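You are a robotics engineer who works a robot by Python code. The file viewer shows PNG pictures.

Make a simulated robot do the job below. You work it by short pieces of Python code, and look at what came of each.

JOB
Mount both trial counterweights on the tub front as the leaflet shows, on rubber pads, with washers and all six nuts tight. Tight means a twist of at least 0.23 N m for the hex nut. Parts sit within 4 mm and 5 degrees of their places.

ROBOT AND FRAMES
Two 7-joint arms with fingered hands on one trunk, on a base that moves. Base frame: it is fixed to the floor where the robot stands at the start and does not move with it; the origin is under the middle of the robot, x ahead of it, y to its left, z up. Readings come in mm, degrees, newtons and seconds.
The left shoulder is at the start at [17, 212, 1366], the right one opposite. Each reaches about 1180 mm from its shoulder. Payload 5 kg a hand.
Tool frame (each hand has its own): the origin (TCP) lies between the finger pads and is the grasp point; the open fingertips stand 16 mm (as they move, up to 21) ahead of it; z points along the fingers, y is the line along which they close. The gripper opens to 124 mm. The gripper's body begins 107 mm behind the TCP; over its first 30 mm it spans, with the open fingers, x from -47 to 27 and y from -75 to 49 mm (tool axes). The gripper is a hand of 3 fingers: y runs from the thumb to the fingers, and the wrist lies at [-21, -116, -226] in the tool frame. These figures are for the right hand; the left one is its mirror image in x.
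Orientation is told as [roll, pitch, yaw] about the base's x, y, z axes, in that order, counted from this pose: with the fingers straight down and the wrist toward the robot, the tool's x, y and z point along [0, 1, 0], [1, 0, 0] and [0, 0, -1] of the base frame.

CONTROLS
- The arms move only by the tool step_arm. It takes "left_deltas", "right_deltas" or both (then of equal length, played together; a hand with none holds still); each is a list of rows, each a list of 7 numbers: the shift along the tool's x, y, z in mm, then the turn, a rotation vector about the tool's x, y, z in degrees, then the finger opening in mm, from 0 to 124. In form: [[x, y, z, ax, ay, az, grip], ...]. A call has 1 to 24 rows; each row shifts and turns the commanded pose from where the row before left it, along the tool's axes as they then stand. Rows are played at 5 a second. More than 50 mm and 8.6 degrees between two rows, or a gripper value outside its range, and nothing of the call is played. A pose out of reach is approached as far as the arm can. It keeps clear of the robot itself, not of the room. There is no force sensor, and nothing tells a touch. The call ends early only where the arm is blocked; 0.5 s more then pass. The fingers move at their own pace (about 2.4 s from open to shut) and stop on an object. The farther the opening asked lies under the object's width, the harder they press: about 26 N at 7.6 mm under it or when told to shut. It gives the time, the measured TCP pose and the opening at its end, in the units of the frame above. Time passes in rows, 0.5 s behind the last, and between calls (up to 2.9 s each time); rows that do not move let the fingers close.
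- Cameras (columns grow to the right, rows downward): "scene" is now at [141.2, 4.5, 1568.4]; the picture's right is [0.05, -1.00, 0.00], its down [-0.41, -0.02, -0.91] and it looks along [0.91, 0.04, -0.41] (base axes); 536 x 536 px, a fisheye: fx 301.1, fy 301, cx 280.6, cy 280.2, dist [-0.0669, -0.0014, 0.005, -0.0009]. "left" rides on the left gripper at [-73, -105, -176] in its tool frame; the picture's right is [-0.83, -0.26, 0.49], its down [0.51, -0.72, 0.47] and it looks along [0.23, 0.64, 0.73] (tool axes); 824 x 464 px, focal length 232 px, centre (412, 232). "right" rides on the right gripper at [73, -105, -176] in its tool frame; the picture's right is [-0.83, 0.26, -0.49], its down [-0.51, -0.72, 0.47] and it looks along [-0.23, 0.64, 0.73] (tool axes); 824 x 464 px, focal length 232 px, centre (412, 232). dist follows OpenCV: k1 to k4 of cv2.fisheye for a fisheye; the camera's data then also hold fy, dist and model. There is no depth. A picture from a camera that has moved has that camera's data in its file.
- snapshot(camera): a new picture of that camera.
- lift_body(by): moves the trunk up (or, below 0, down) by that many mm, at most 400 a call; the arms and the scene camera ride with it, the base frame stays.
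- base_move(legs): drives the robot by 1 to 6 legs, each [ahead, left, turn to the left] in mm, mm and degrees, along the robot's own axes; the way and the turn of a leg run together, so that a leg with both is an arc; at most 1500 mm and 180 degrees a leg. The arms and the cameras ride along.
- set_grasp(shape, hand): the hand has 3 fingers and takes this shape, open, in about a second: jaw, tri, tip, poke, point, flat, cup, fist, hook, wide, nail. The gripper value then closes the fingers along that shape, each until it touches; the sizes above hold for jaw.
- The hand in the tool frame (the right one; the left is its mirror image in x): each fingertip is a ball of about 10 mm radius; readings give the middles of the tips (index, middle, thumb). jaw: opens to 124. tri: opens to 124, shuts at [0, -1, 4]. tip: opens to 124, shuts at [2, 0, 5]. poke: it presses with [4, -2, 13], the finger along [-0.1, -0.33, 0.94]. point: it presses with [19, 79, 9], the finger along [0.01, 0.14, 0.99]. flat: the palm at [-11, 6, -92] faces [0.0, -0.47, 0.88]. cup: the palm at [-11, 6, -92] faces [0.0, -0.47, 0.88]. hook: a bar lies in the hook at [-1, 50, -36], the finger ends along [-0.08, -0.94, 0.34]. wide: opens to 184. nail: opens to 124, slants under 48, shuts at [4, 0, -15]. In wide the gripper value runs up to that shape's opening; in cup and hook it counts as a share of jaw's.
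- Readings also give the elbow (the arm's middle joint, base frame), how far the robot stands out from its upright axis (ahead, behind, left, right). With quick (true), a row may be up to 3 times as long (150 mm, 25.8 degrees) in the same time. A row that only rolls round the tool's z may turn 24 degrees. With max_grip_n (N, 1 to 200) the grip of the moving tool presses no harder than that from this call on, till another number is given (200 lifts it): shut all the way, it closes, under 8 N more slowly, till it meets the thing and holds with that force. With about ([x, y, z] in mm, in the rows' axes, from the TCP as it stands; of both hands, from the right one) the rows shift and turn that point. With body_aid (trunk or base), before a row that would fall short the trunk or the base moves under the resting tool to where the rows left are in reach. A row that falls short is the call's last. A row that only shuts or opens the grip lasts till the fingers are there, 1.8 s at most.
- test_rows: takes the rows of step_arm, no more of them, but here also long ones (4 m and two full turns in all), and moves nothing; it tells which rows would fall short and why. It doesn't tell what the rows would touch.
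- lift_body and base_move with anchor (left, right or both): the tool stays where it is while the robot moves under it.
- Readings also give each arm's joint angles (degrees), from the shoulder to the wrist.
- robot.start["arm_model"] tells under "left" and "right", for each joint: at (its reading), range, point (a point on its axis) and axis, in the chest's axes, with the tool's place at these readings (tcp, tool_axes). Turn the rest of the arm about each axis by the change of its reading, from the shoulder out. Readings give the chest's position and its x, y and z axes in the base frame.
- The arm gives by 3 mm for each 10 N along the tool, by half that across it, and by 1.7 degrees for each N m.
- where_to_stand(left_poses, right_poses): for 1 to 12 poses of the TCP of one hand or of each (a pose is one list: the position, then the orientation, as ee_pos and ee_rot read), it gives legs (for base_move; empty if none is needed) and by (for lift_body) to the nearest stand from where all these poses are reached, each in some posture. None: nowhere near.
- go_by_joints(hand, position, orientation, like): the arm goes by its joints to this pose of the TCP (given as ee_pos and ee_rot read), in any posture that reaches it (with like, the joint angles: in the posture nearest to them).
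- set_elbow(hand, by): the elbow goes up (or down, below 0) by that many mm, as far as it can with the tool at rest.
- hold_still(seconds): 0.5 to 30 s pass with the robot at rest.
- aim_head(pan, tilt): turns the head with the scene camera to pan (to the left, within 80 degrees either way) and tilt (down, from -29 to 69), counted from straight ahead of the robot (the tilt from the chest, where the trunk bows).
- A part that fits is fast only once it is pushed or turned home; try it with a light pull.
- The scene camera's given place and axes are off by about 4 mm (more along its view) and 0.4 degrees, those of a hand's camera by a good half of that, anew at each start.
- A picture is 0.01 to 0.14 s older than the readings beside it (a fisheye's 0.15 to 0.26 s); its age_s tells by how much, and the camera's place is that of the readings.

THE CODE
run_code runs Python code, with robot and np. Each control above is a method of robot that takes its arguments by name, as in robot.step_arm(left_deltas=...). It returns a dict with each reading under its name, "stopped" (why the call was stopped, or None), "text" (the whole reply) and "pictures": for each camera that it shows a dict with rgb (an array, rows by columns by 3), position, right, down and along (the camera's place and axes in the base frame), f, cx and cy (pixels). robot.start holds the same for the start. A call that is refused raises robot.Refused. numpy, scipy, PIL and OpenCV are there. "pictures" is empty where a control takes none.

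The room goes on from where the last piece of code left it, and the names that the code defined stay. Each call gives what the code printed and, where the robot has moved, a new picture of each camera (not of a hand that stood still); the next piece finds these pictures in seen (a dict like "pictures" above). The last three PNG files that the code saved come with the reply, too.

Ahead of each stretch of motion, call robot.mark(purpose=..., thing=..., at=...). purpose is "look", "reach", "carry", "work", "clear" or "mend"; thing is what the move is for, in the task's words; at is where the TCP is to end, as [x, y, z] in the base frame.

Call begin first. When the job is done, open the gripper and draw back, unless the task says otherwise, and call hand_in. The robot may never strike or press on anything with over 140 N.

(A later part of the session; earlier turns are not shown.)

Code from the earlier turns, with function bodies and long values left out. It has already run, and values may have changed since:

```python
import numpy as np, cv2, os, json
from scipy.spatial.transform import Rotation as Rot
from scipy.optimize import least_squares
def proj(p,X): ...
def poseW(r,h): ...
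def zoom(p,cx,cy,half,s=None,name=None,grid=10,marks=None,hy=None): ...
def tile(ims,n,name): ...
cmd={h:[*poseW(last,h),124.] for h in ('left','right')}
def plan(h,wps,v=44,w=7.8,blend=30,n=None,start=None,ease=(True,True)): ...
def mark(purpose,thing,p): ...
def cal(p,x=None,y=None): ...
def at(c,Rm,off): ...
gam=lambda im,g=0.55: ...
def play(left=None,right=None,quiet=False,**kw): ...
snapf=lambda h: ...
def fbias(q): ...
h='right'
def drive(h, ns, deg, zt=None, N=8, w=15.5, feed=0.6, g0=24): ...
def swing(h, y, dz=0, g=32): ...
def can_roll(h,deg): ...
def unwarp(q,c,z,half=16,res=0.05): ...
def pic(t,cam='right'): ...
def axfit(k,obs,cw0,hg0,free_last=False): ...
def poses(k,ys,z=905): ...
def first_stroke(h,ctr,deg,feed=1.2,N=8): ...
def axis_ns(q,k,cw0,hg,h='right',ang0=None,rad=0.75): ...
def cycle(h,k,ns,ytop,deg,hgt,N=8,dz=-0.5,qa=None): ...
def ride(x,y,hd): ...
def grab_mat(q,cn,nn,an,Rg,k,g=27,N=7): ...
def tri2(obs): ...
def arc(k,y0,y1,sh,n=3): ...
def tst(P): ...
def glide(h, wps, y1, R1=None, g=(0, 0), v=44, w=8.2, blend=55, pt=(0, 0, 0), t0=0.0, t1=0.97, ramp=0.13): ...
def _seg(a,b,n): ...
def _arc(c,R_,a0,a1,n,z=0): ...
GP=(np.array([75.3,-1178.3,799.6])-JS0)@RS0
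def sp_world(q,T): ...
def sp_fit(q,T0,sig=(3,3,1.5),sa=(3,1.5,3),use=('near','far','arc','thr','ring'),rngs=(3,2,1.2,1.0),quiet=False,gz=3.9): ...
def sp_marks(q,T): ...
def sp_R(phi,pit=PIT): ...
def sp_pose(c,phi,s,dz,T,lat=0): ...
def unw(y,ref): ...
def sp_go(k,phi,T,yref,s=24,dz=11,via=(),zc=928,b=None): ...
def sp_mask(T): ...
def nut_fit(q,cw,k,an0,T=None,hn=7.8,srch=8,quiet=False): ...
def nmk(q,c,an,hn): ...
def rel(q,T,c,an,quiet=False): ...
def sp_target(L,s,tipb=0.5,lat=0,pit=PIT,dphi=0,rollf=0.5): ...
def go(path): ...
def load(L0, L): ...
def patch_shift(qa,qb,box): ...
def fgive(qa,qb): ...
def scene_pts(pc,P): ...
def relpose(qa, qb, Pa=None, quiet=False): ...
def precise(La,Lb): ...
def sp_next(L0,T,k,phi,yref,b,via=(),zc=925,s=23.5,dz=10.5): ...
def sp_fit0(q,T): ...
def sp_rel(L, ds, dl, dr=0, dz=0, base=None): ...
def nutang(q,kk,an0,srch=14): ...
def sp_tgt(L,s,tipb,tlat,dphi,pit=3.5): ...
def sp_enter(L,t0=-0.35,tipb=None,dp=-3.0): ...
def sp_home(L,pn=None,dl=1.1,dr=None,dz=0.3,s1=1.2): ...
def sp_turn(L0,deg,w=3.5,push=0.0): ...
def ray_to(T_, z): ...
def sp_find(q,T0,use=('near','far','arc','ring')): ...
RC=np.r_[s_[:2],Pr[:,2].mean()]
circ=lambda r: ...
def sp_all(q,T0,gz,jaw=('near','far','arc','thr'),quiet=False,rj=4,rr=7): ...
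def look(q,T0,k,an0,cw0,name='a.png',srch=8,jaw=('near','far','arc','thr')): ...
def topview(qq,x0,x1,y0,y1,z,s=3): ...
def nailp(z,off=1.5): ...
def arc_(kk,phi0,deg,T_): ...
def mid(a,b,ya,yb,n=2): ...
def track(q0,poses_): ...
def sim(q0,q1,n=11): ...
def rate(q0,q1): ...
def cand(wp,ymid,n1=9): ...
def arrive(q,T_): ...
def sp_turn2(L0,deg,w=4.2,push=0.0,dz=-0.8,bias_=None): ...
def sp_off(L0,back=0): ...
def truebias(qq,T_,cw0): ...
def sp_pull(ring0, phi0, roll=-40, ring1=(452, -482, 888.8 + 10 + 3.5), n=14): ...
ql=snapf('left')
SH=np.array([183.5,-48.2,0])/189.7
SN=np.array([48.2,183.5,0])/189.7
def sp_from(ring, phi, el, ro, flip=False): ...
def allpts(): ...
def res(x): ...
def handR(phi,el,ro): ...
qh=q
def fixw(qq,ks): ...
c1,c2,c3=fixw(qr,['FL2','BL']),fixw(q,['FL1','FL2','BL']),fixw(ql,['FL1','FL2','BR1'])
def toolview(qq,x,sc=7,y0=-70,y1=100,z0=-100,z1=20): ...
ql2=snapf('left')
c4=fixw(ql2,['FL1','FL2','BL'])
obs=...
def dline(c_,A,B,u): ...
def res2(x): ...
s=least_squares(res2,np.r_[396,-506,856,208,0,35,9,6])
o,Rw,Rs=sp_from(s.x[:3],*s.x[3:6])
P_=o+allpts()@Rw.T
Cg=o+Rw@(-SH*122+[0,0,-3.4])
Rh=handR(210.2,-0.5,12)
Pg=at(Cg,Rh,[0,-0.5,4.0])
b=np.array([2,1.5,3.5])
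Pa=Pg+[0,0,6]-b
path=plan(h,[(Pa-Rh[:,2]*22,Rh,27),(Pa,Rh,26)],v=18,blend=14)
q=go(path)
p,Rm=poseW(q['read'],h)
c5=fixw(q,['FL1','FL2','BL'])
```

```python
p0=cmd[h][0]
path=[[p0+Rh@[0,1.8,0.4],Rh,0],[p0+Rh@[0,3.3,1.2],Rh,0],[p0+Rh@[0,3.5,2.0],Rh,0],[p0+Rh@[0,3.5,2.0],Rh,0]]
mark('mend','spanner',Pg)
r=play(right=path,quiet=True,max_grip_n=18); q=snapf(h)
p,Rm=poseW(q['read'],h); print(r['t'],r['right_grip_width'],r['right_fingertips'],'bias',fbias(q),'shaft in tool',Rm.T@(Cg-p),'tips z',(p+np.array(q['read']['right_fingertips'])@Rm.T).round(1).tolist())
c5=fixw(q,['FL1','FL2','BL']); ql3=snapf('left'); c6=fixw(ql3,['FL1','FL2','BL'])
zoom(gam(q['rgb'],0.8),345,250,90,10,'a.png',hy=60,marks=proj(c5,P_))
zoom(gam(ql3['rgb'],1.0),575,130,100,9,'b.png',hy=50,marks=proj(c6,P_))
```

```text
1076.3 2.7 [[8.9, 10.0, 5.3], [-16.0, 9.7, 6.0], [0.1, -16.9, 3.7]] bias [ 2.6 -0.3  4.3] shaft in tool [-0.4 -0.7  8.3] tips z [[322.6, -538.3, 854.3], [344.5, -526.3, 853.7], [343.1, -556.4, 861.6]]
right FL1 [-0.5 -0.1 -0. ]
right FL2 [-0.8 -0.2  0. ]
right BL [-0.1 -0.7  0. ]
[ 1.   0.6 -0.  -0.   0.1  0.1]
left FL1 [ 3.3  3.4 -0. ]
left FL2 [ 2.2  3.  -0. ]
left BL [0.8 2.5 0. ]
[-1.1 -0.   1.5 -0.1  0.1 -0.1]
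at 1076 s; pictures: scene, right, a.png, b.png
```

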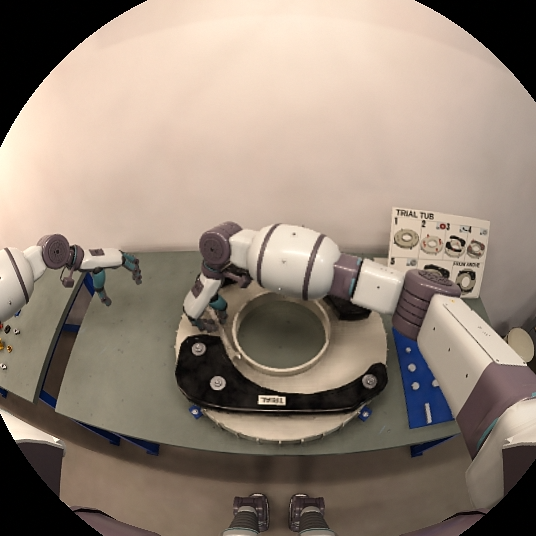

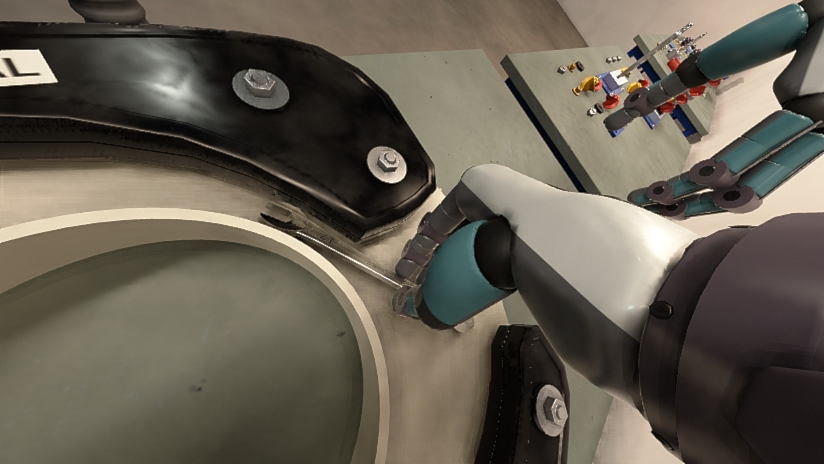

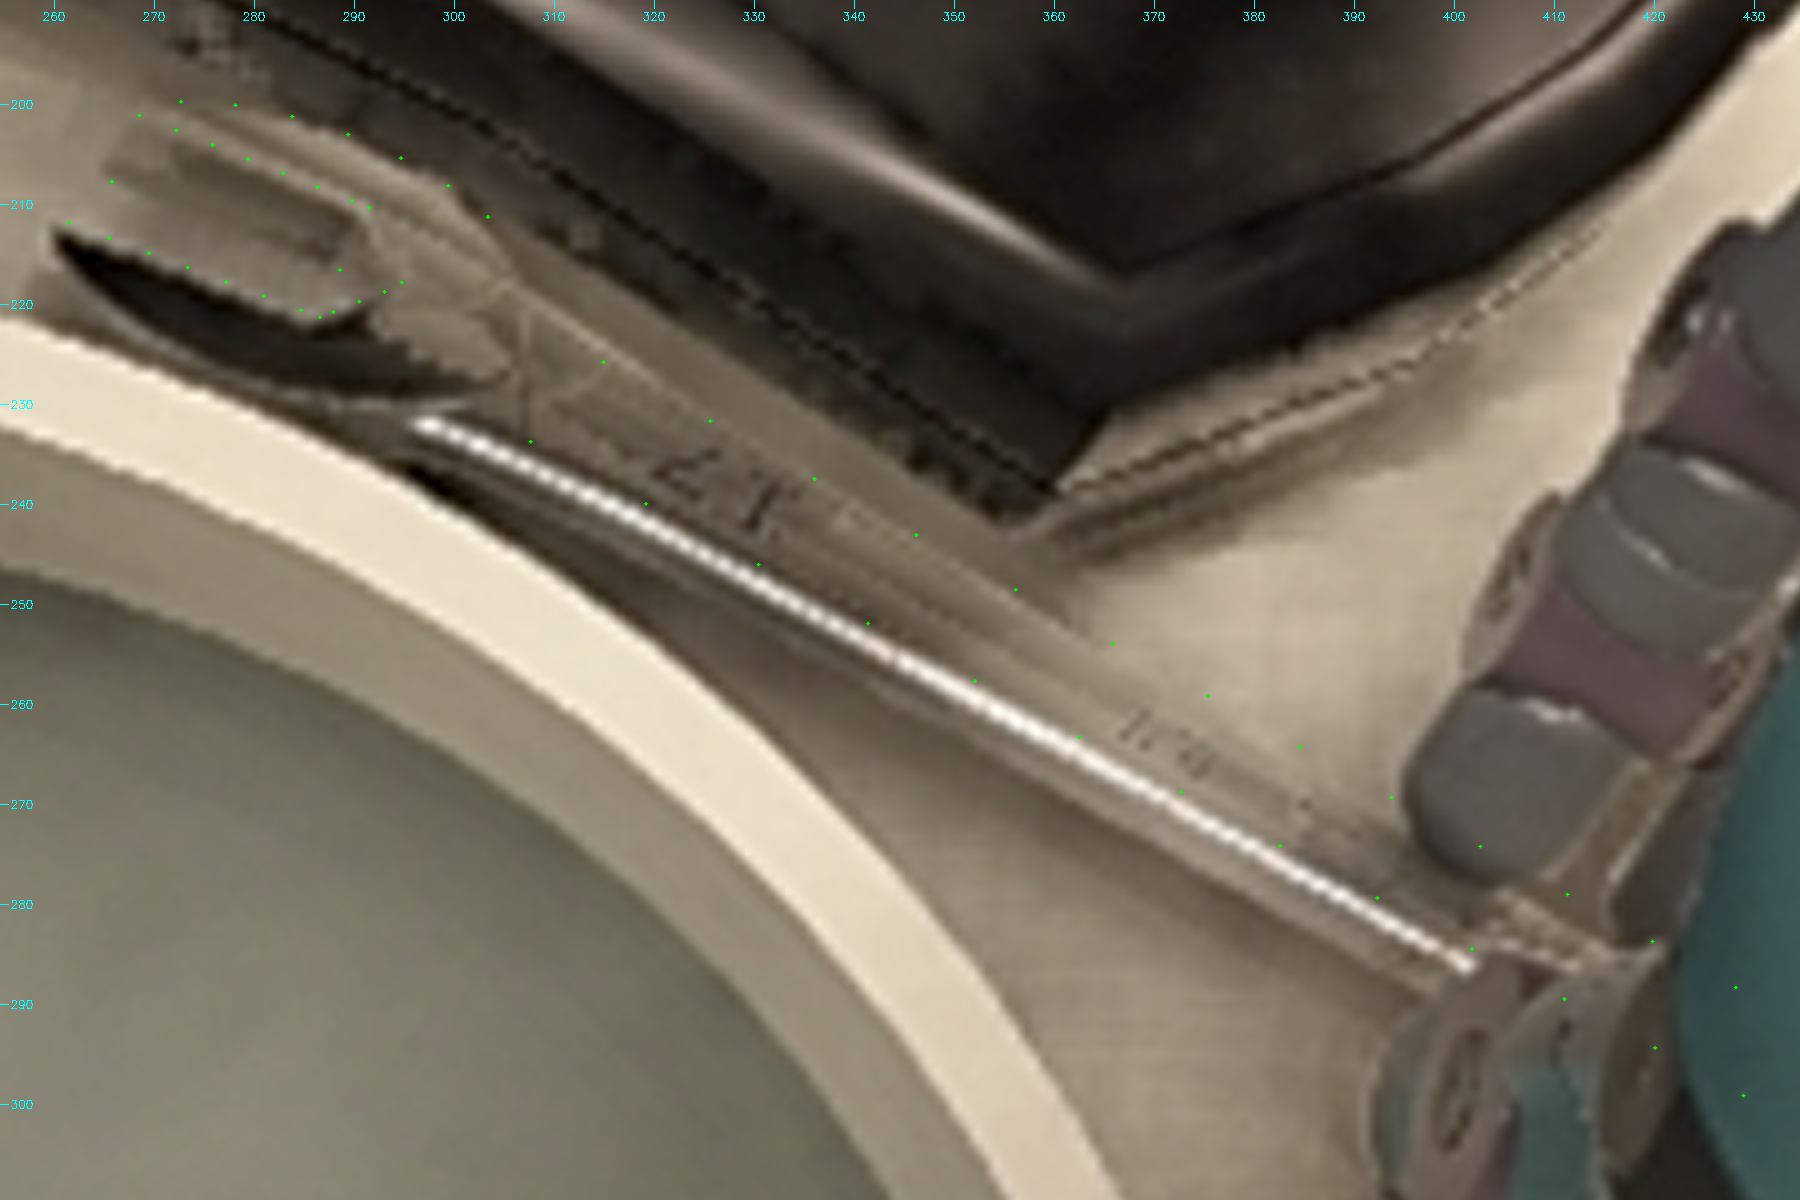

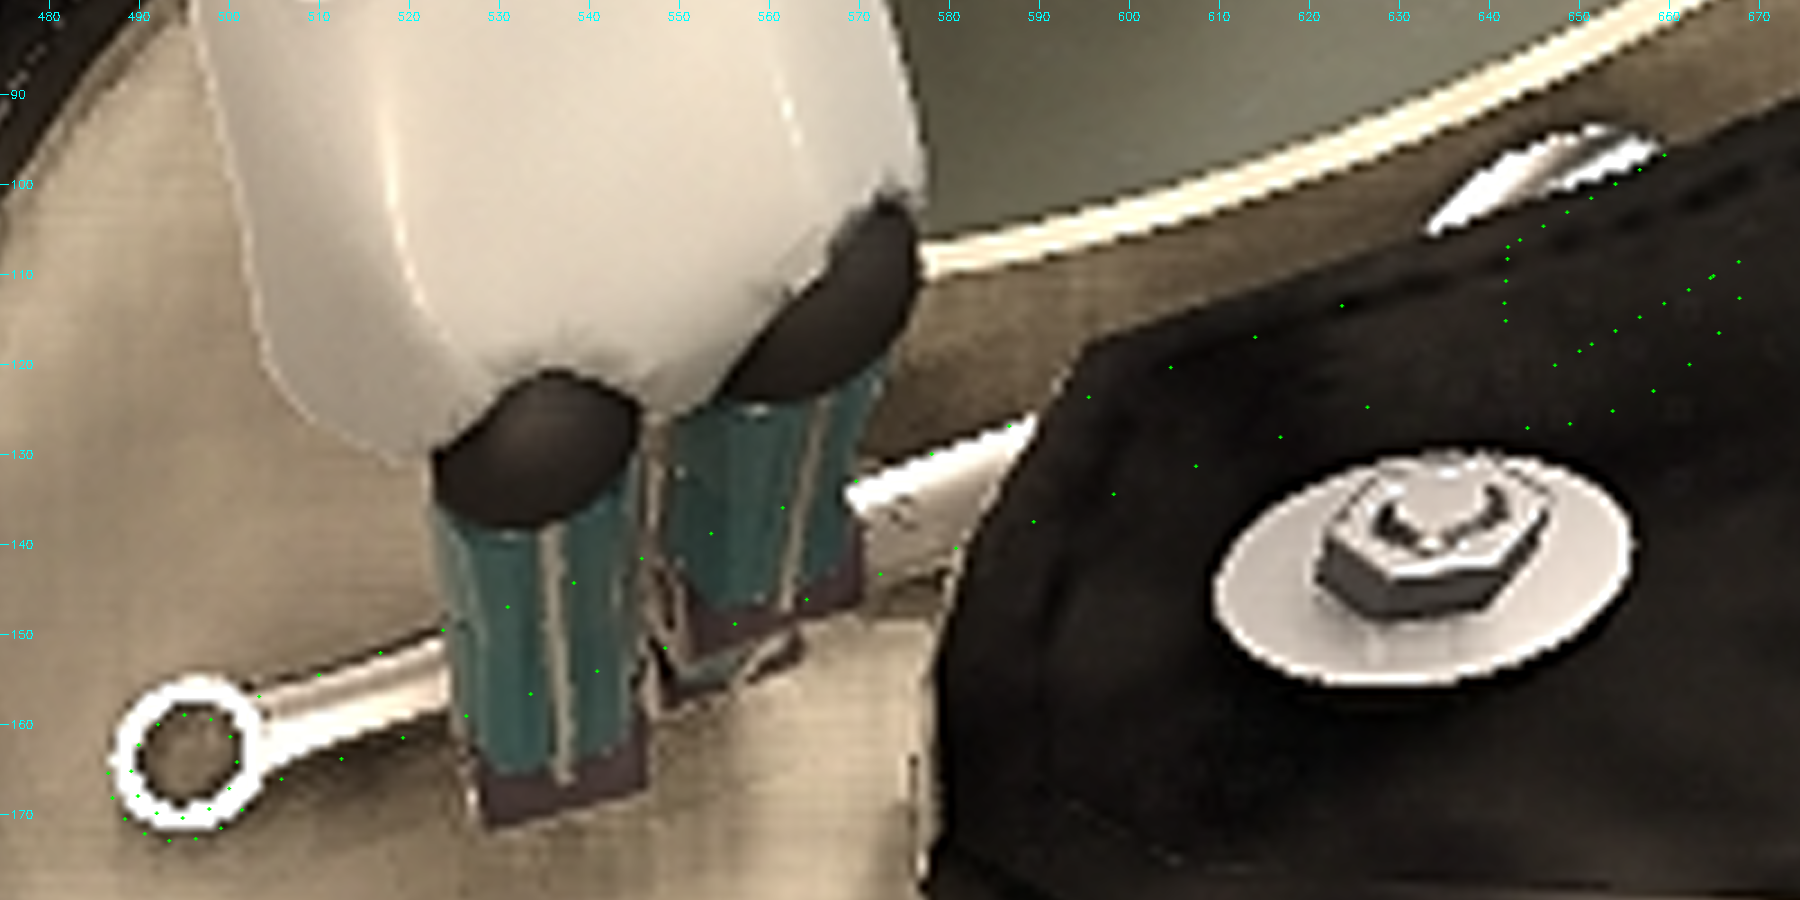

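```python
tipsW=p+np.array(q['read']['right_fingertips'])@Rm.T
def sph(c_,X,r_):
    d=X-c_['position']; d/=np.linalg.norm(d); a=np.cross(d,[0,0,1.]); a/=np.linalg.norm(a); b_=np.cross(d,a); t=np.linspace(0,2*np.pi,24,endpoint=False)
    return proj(c_,X+r_*(np.outer(np.cos(t),a)+np.outer(np.sin(t),b_)))
mk_=np.vstack([sph(cal(q),X,10) for X in tipsW])
zoom(gam(q['rgb'],0.7),430,298,55,16,'a.png',hy=45,marks=np.vstack([mk_,proj(c5,P_)]))
zoom(gam(q['rgb'],0.7),430,298,55,16,'b.png',hy=45)
r=robot.hold_still(seconds=0.5) if False else None
print(q['read']['text'][-900:])
```

```text
7, 967.3]
left_ee_rot: [0.1, -0.5, 1.4]
left_grip_width: 89.8
left_shape: jaw
left_fingertips: [[-8.0, 53.8, 5.0], [14.6, 53.6, 5.1], [-0.4, -54.6, 3.9]]
left_joint angles: [64.3, 79.4, -72.6, 103.8, 94.4, -39.6, -23.9]
left_elbow: [486.5, -216.1, 1309.1]
right_ee_pos: [1157.2, -293.8, 861.6]
right_ee_rot: [0.0, 12.2, 160.7]
right_grip_width: 2.7
right_shape: jaw
right_fingertips: [[8.9, 10.0, 5.3], [-16.0, 9.7, 6.0], [0.1, -16.9, 3.7]]
right_joint angles: [68.3, 11.3, -79.7, 81.6, 79.6, -73.7, -54.3]
right_elbow: [1344.1, -721.9, 1132.0]
right joints allow a turn about the tool's z of: [180.0, -130.0]
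trunk travel left (down, up): [-553.0, 10.0]
robot x, y, heading: [846.1, -796.5, 41.6]
stands out: [682.0, 260.0, 754.0, 352.0]
chest position: [841.6, -807.7, 1373.3]
chest axes: [[0.7378, 0.6565, -0.1573], [-0.6647, 0.7471, 0.0002], [0.1177, 0.1044, 0.9875]]
head pan, tilt: [-0.1, 48.0]
at 1076 s; pictures: a.png, b.png
```

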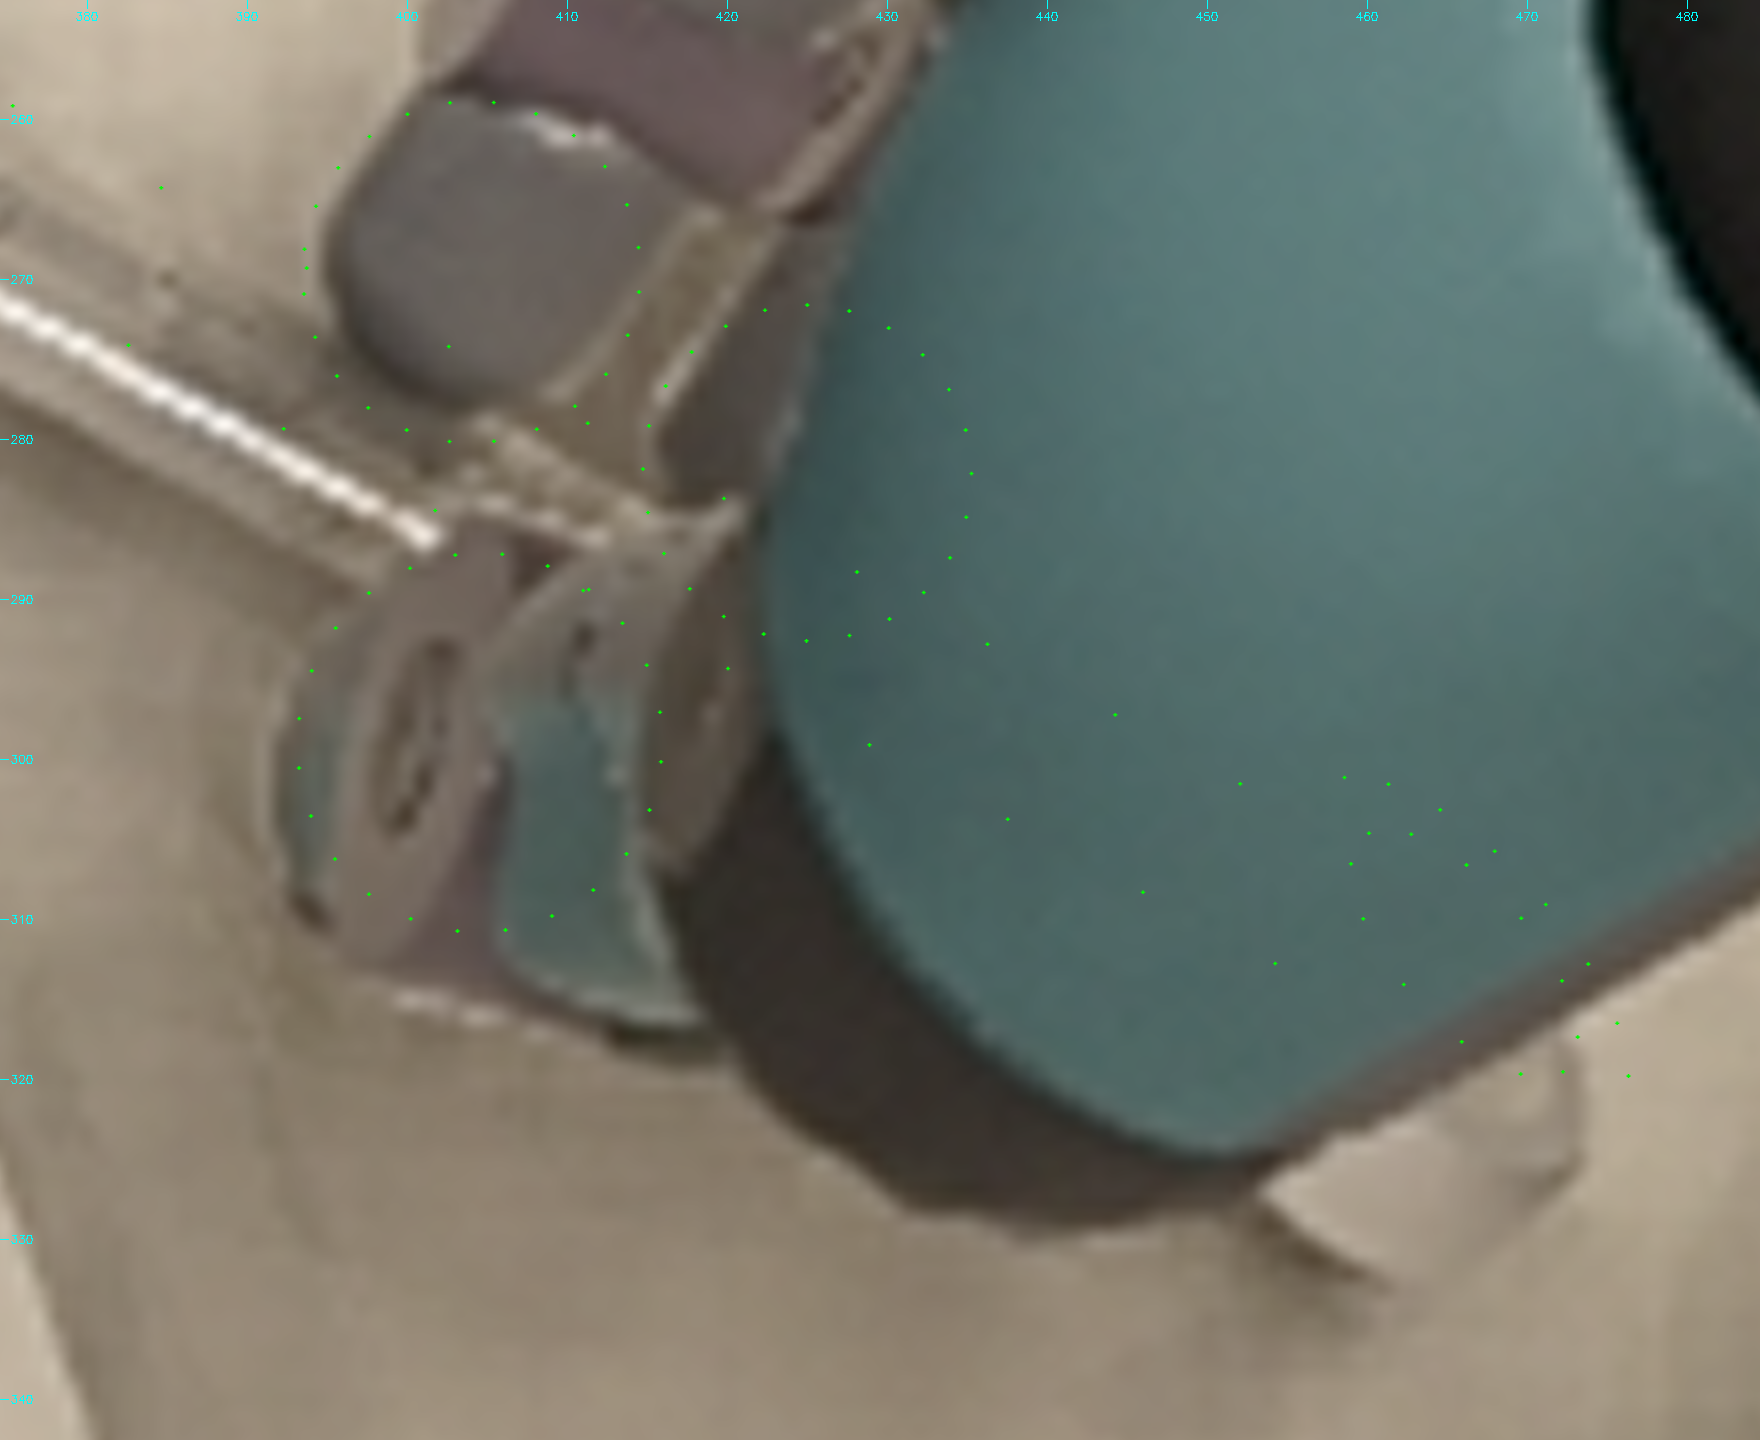

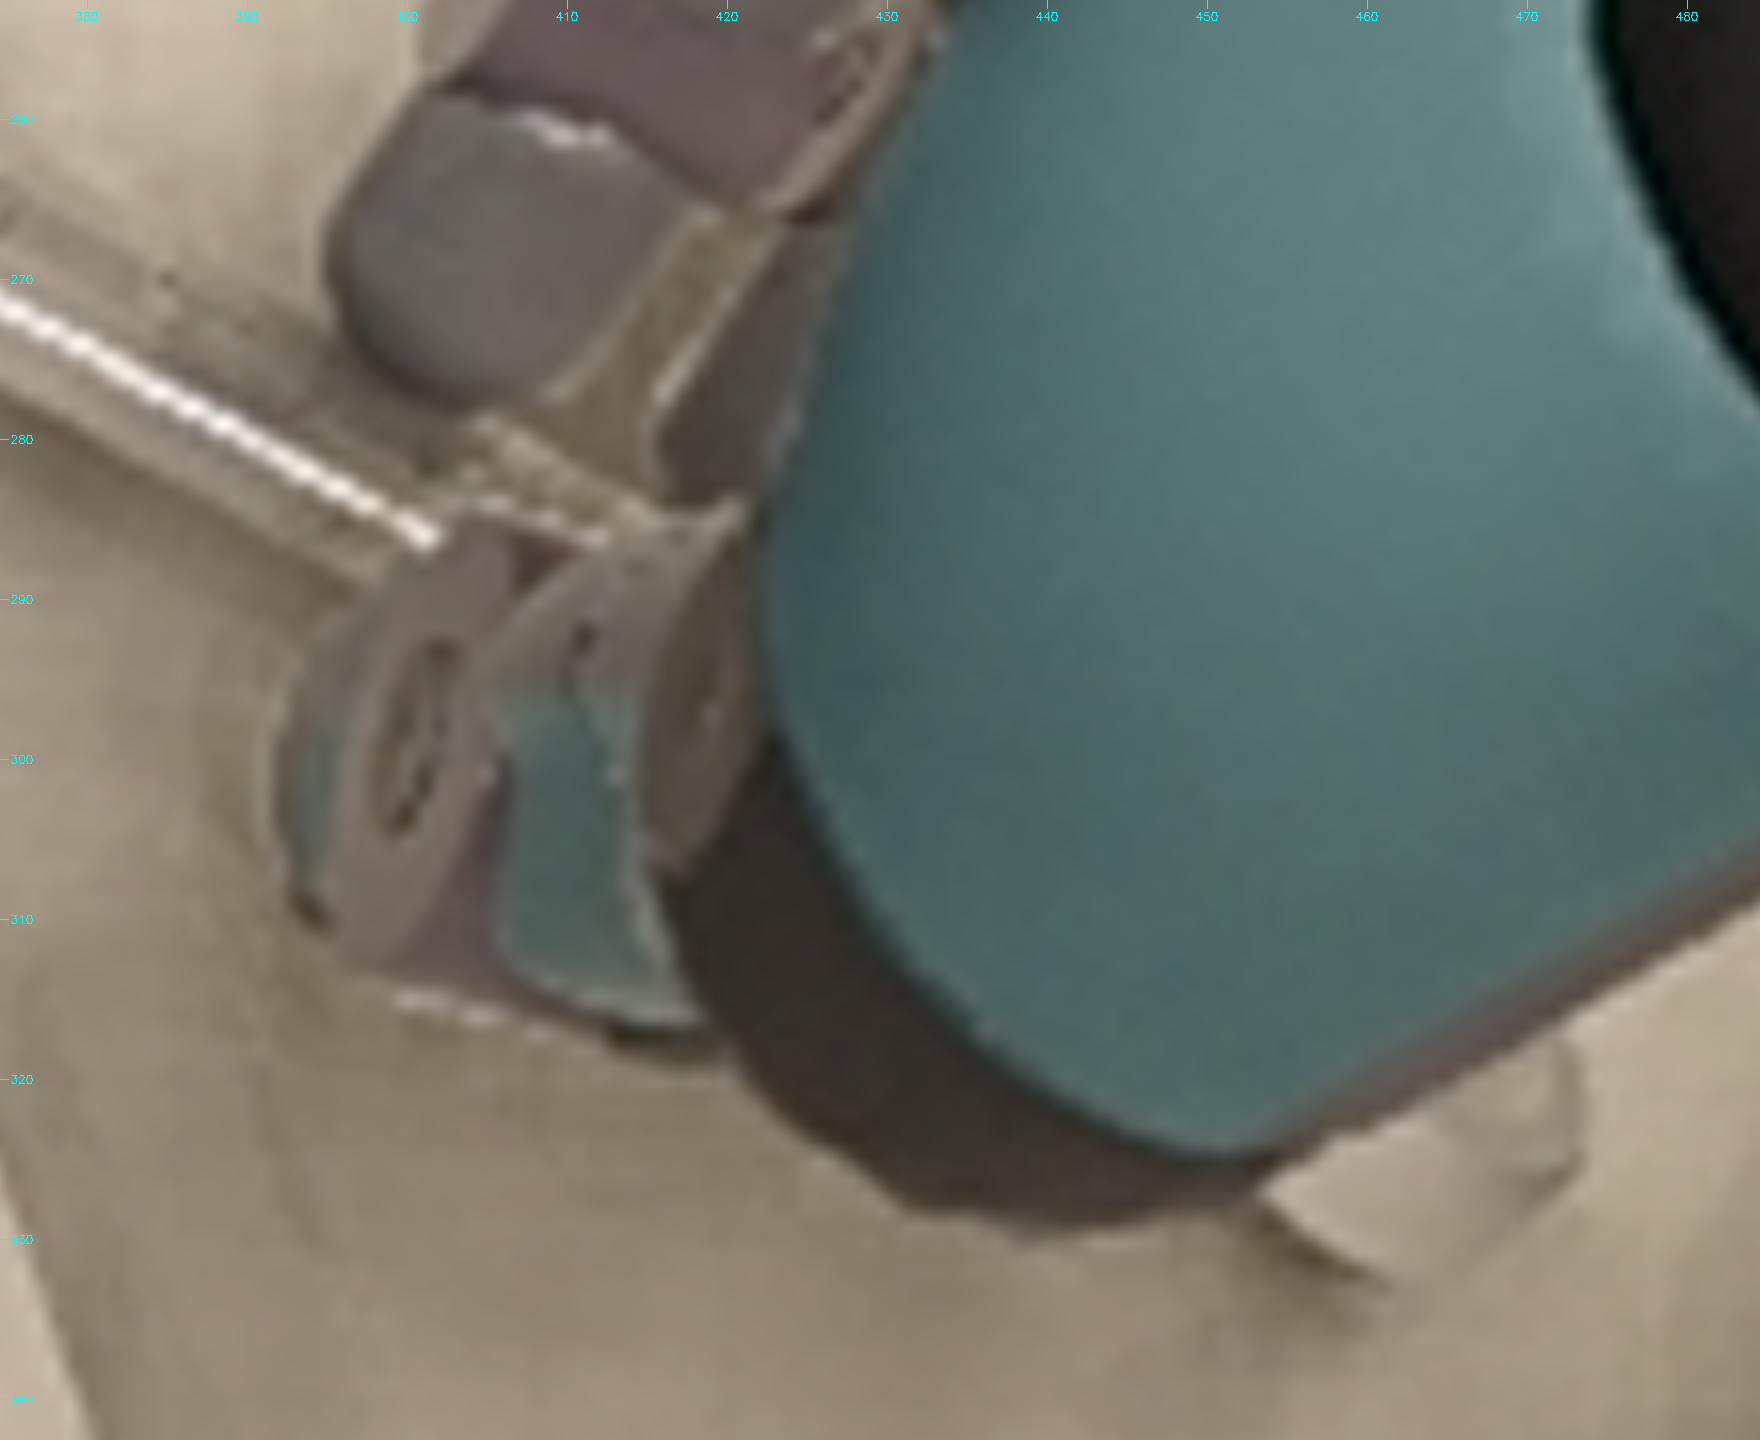

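```python
tile([topview(q,220,540,-640,-400,888,s=3.4),topview(ql3,220,540,-640,-400,888,s=3.4)],2,'a.png')
tile([topview(qh,220,540,-640,-400,888,s=3.4),topview(ql,220,540,-640,-400,888,s=3.4)],2,'b.png')
```

```text
at 1076 s; pictures: a.png, b.png
```

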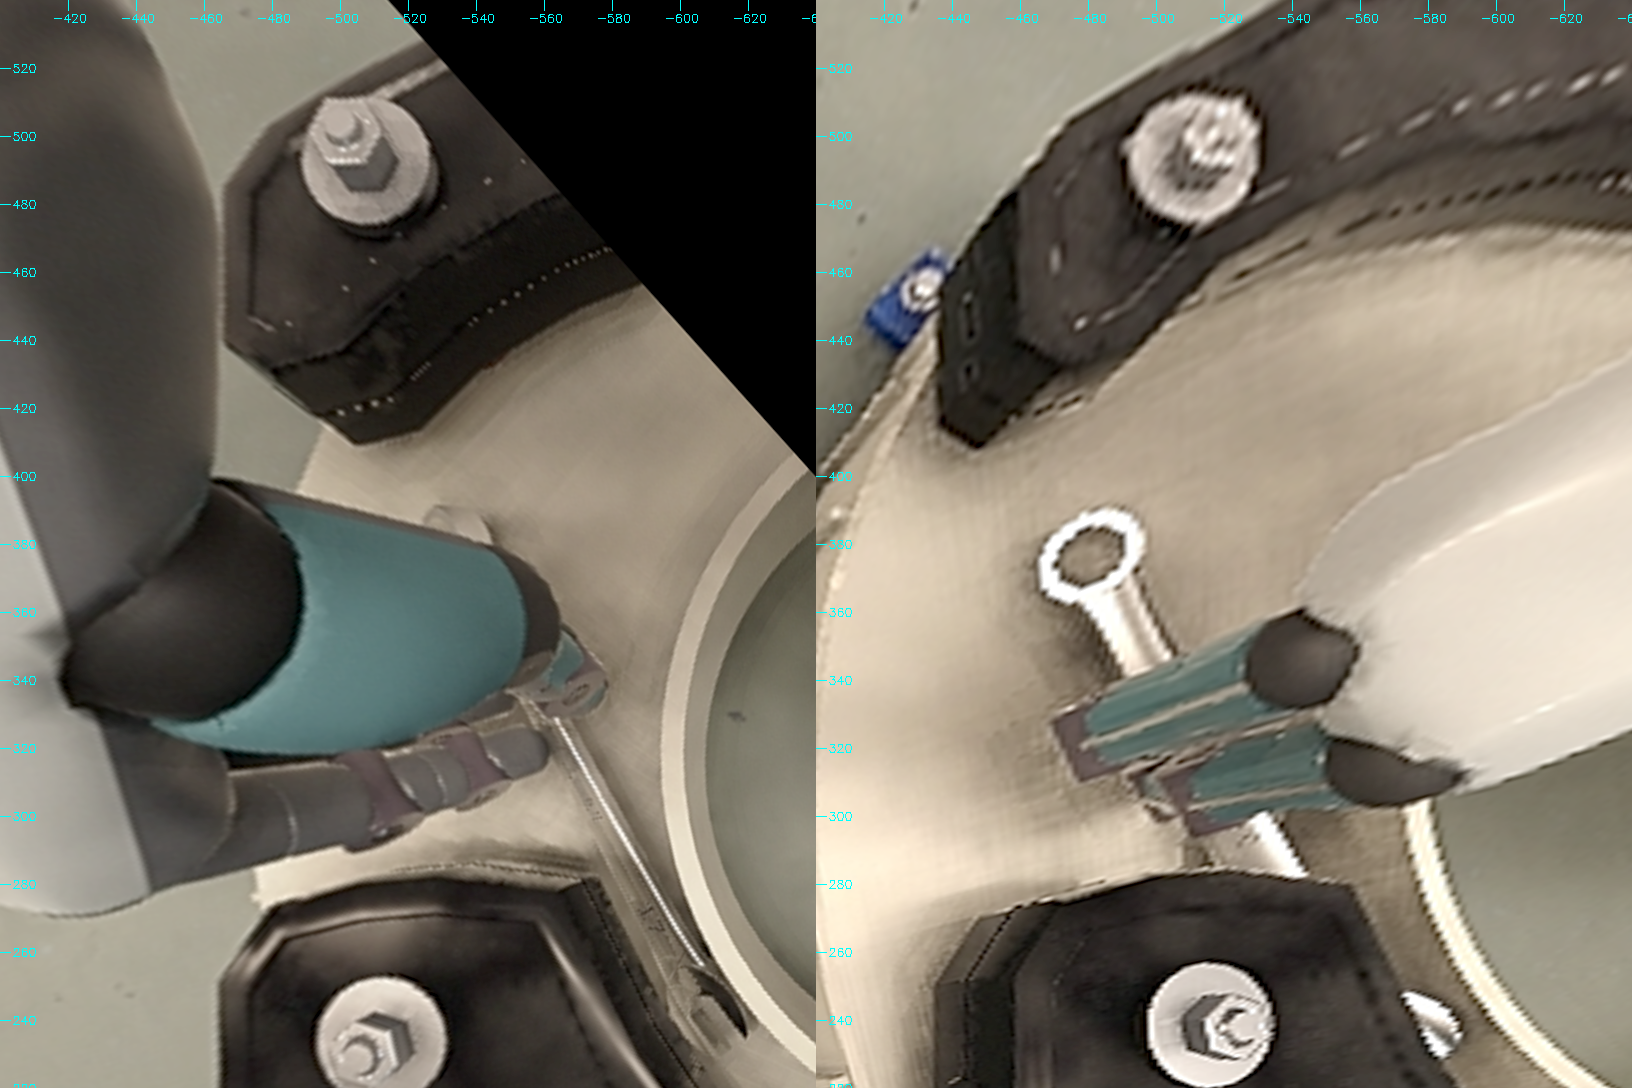

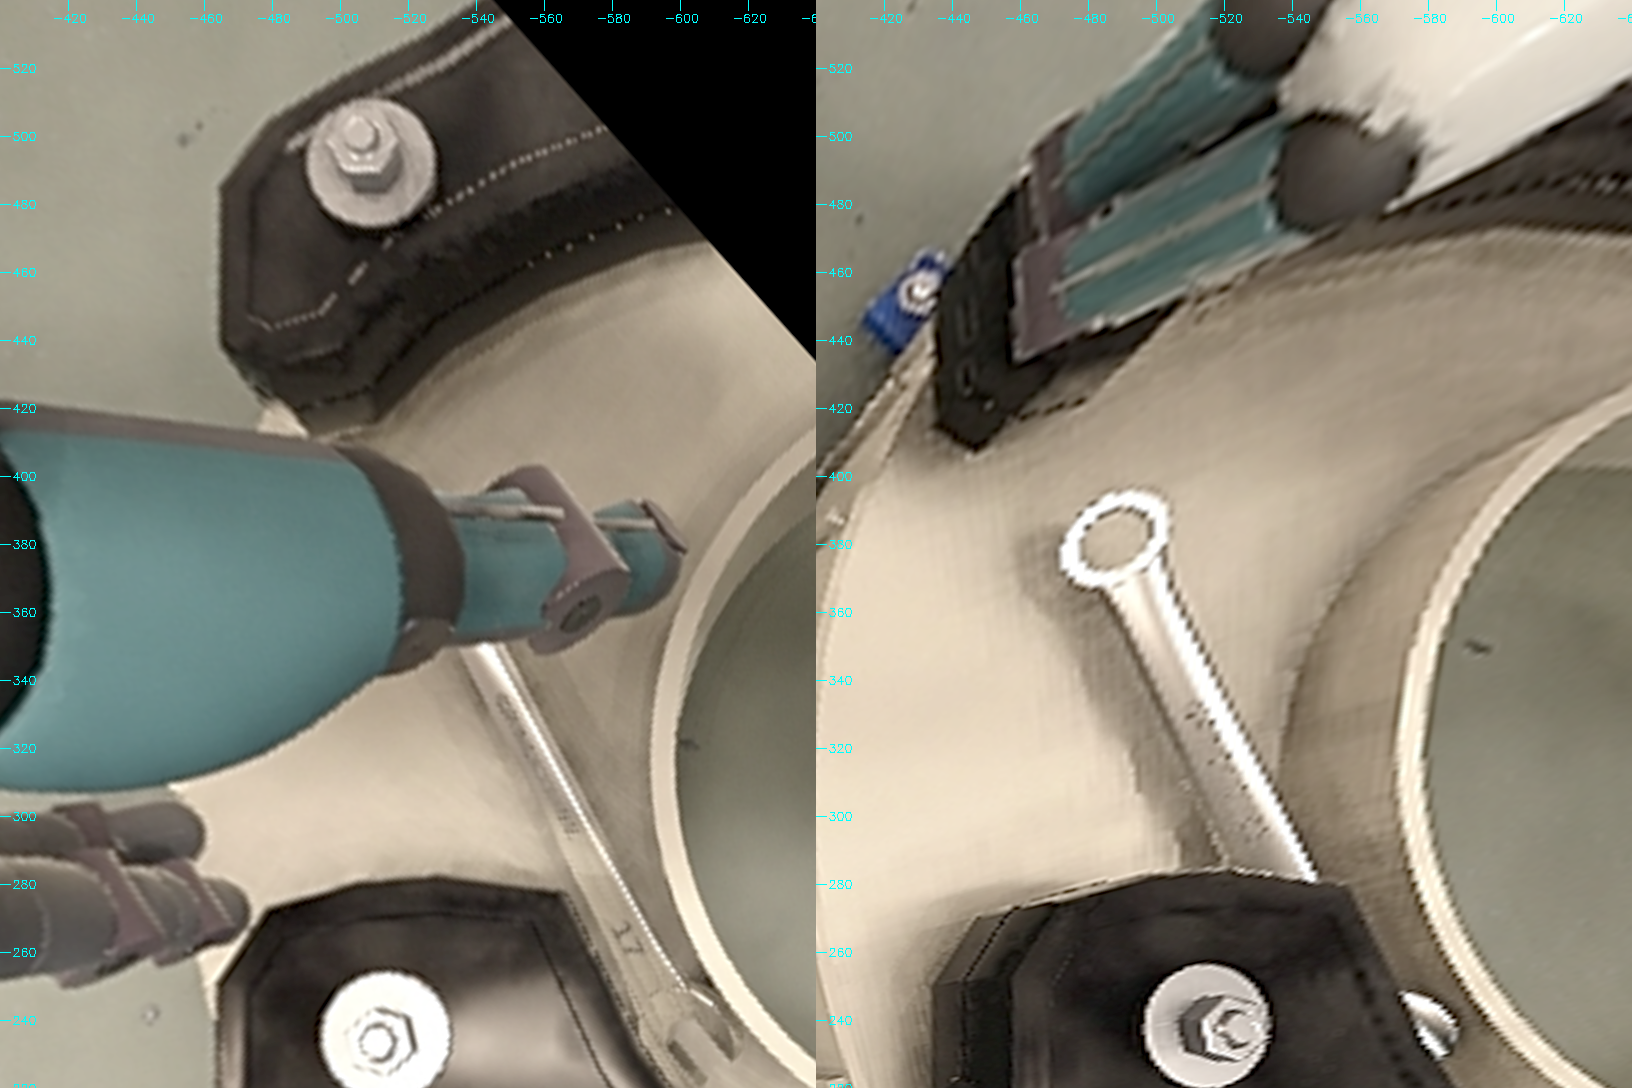

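```python
Cg2=Cg+np.array([1.4,-2.4,-1.5]); Rh2=handR(210,-0.5,-4); Pg2=at(Cg2,Rh2,[0,-2.0,2.8]); print(Pg2)
b=np.array([3,-0.5,2.5]); p0=cmd[h][0]; Pc=Pg2-b
mid_=lambda f:Rot.from_matrix([Rh,Rh2]).mean([1-f,f]).as_matrix()
path=[[p0+[0,0,0.5],mid_(0.1),25],[p0+(Pc-p0)*[.4,.4,0],mid_(0.45),25],[p0+(Pc-p0)*[.9,.9,.4],mid_(0.85),25],[Pc,Rh2,25]]
mark('mend','spanner',Pg2)
q=go(path); p,Rm=poseW(q['read'],h); print(p,'shaft in tool',Rm.T@(Cg2-p),'tips z',(p+np.array(q['read']['right_fingertips'])@Rm.T).round(1).tolist())
c5=fixw(q,['FL1','FL2','BL']); ql3=snapf('left'); c6=fixw(ql3,['FL1','FL2','BL'])
zoom(gam(q['rgb'],0.8),355,260,90,10,'a.png',hy=70,marks=proj(c5,P_))
zoom(gam(ql3['rgb'],1.0),575,130,100,9,'b.png',hy=50,marks=proj(c6,P_))
```

```text
[ 336.7 -544.1  855.1]
t 1077.6 yaw 120.0 g 24.3 [[8.9, 21.3, 4.5], [-16.5, 22.3, 5.8], [0.0, -23.1, 2.9]] bias [ 4.2 -2.3  5.5] dyaw -0.12
[ 337.9 -546.   858.1] shaft in tool [ 0.1 -0.   5.9] tips z [[319.5, -531.7, 855.0], [341.0, -518.1, 853.8], [349.3, -565.8, 853.8]]
right FL1 [-0.1  0.1 -0. ]
right FL2 [ 0.1 -0.   0. ]
right BL [ 0.8 -0.9 -0. ]
[ 0.   0.8 -0.3 -0.  -0.   0.2]
left FL1 [ 3.4  3.5 -0. ]
left FL2 [ 2.2  3.2 -0. ]
left BL [0.7 2.7 0. ]
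[-1.2 -0.1  1.6 -0.1  0.1 -0.1]
at 1078 s; pictures: scene, right, a.png, b.png
```

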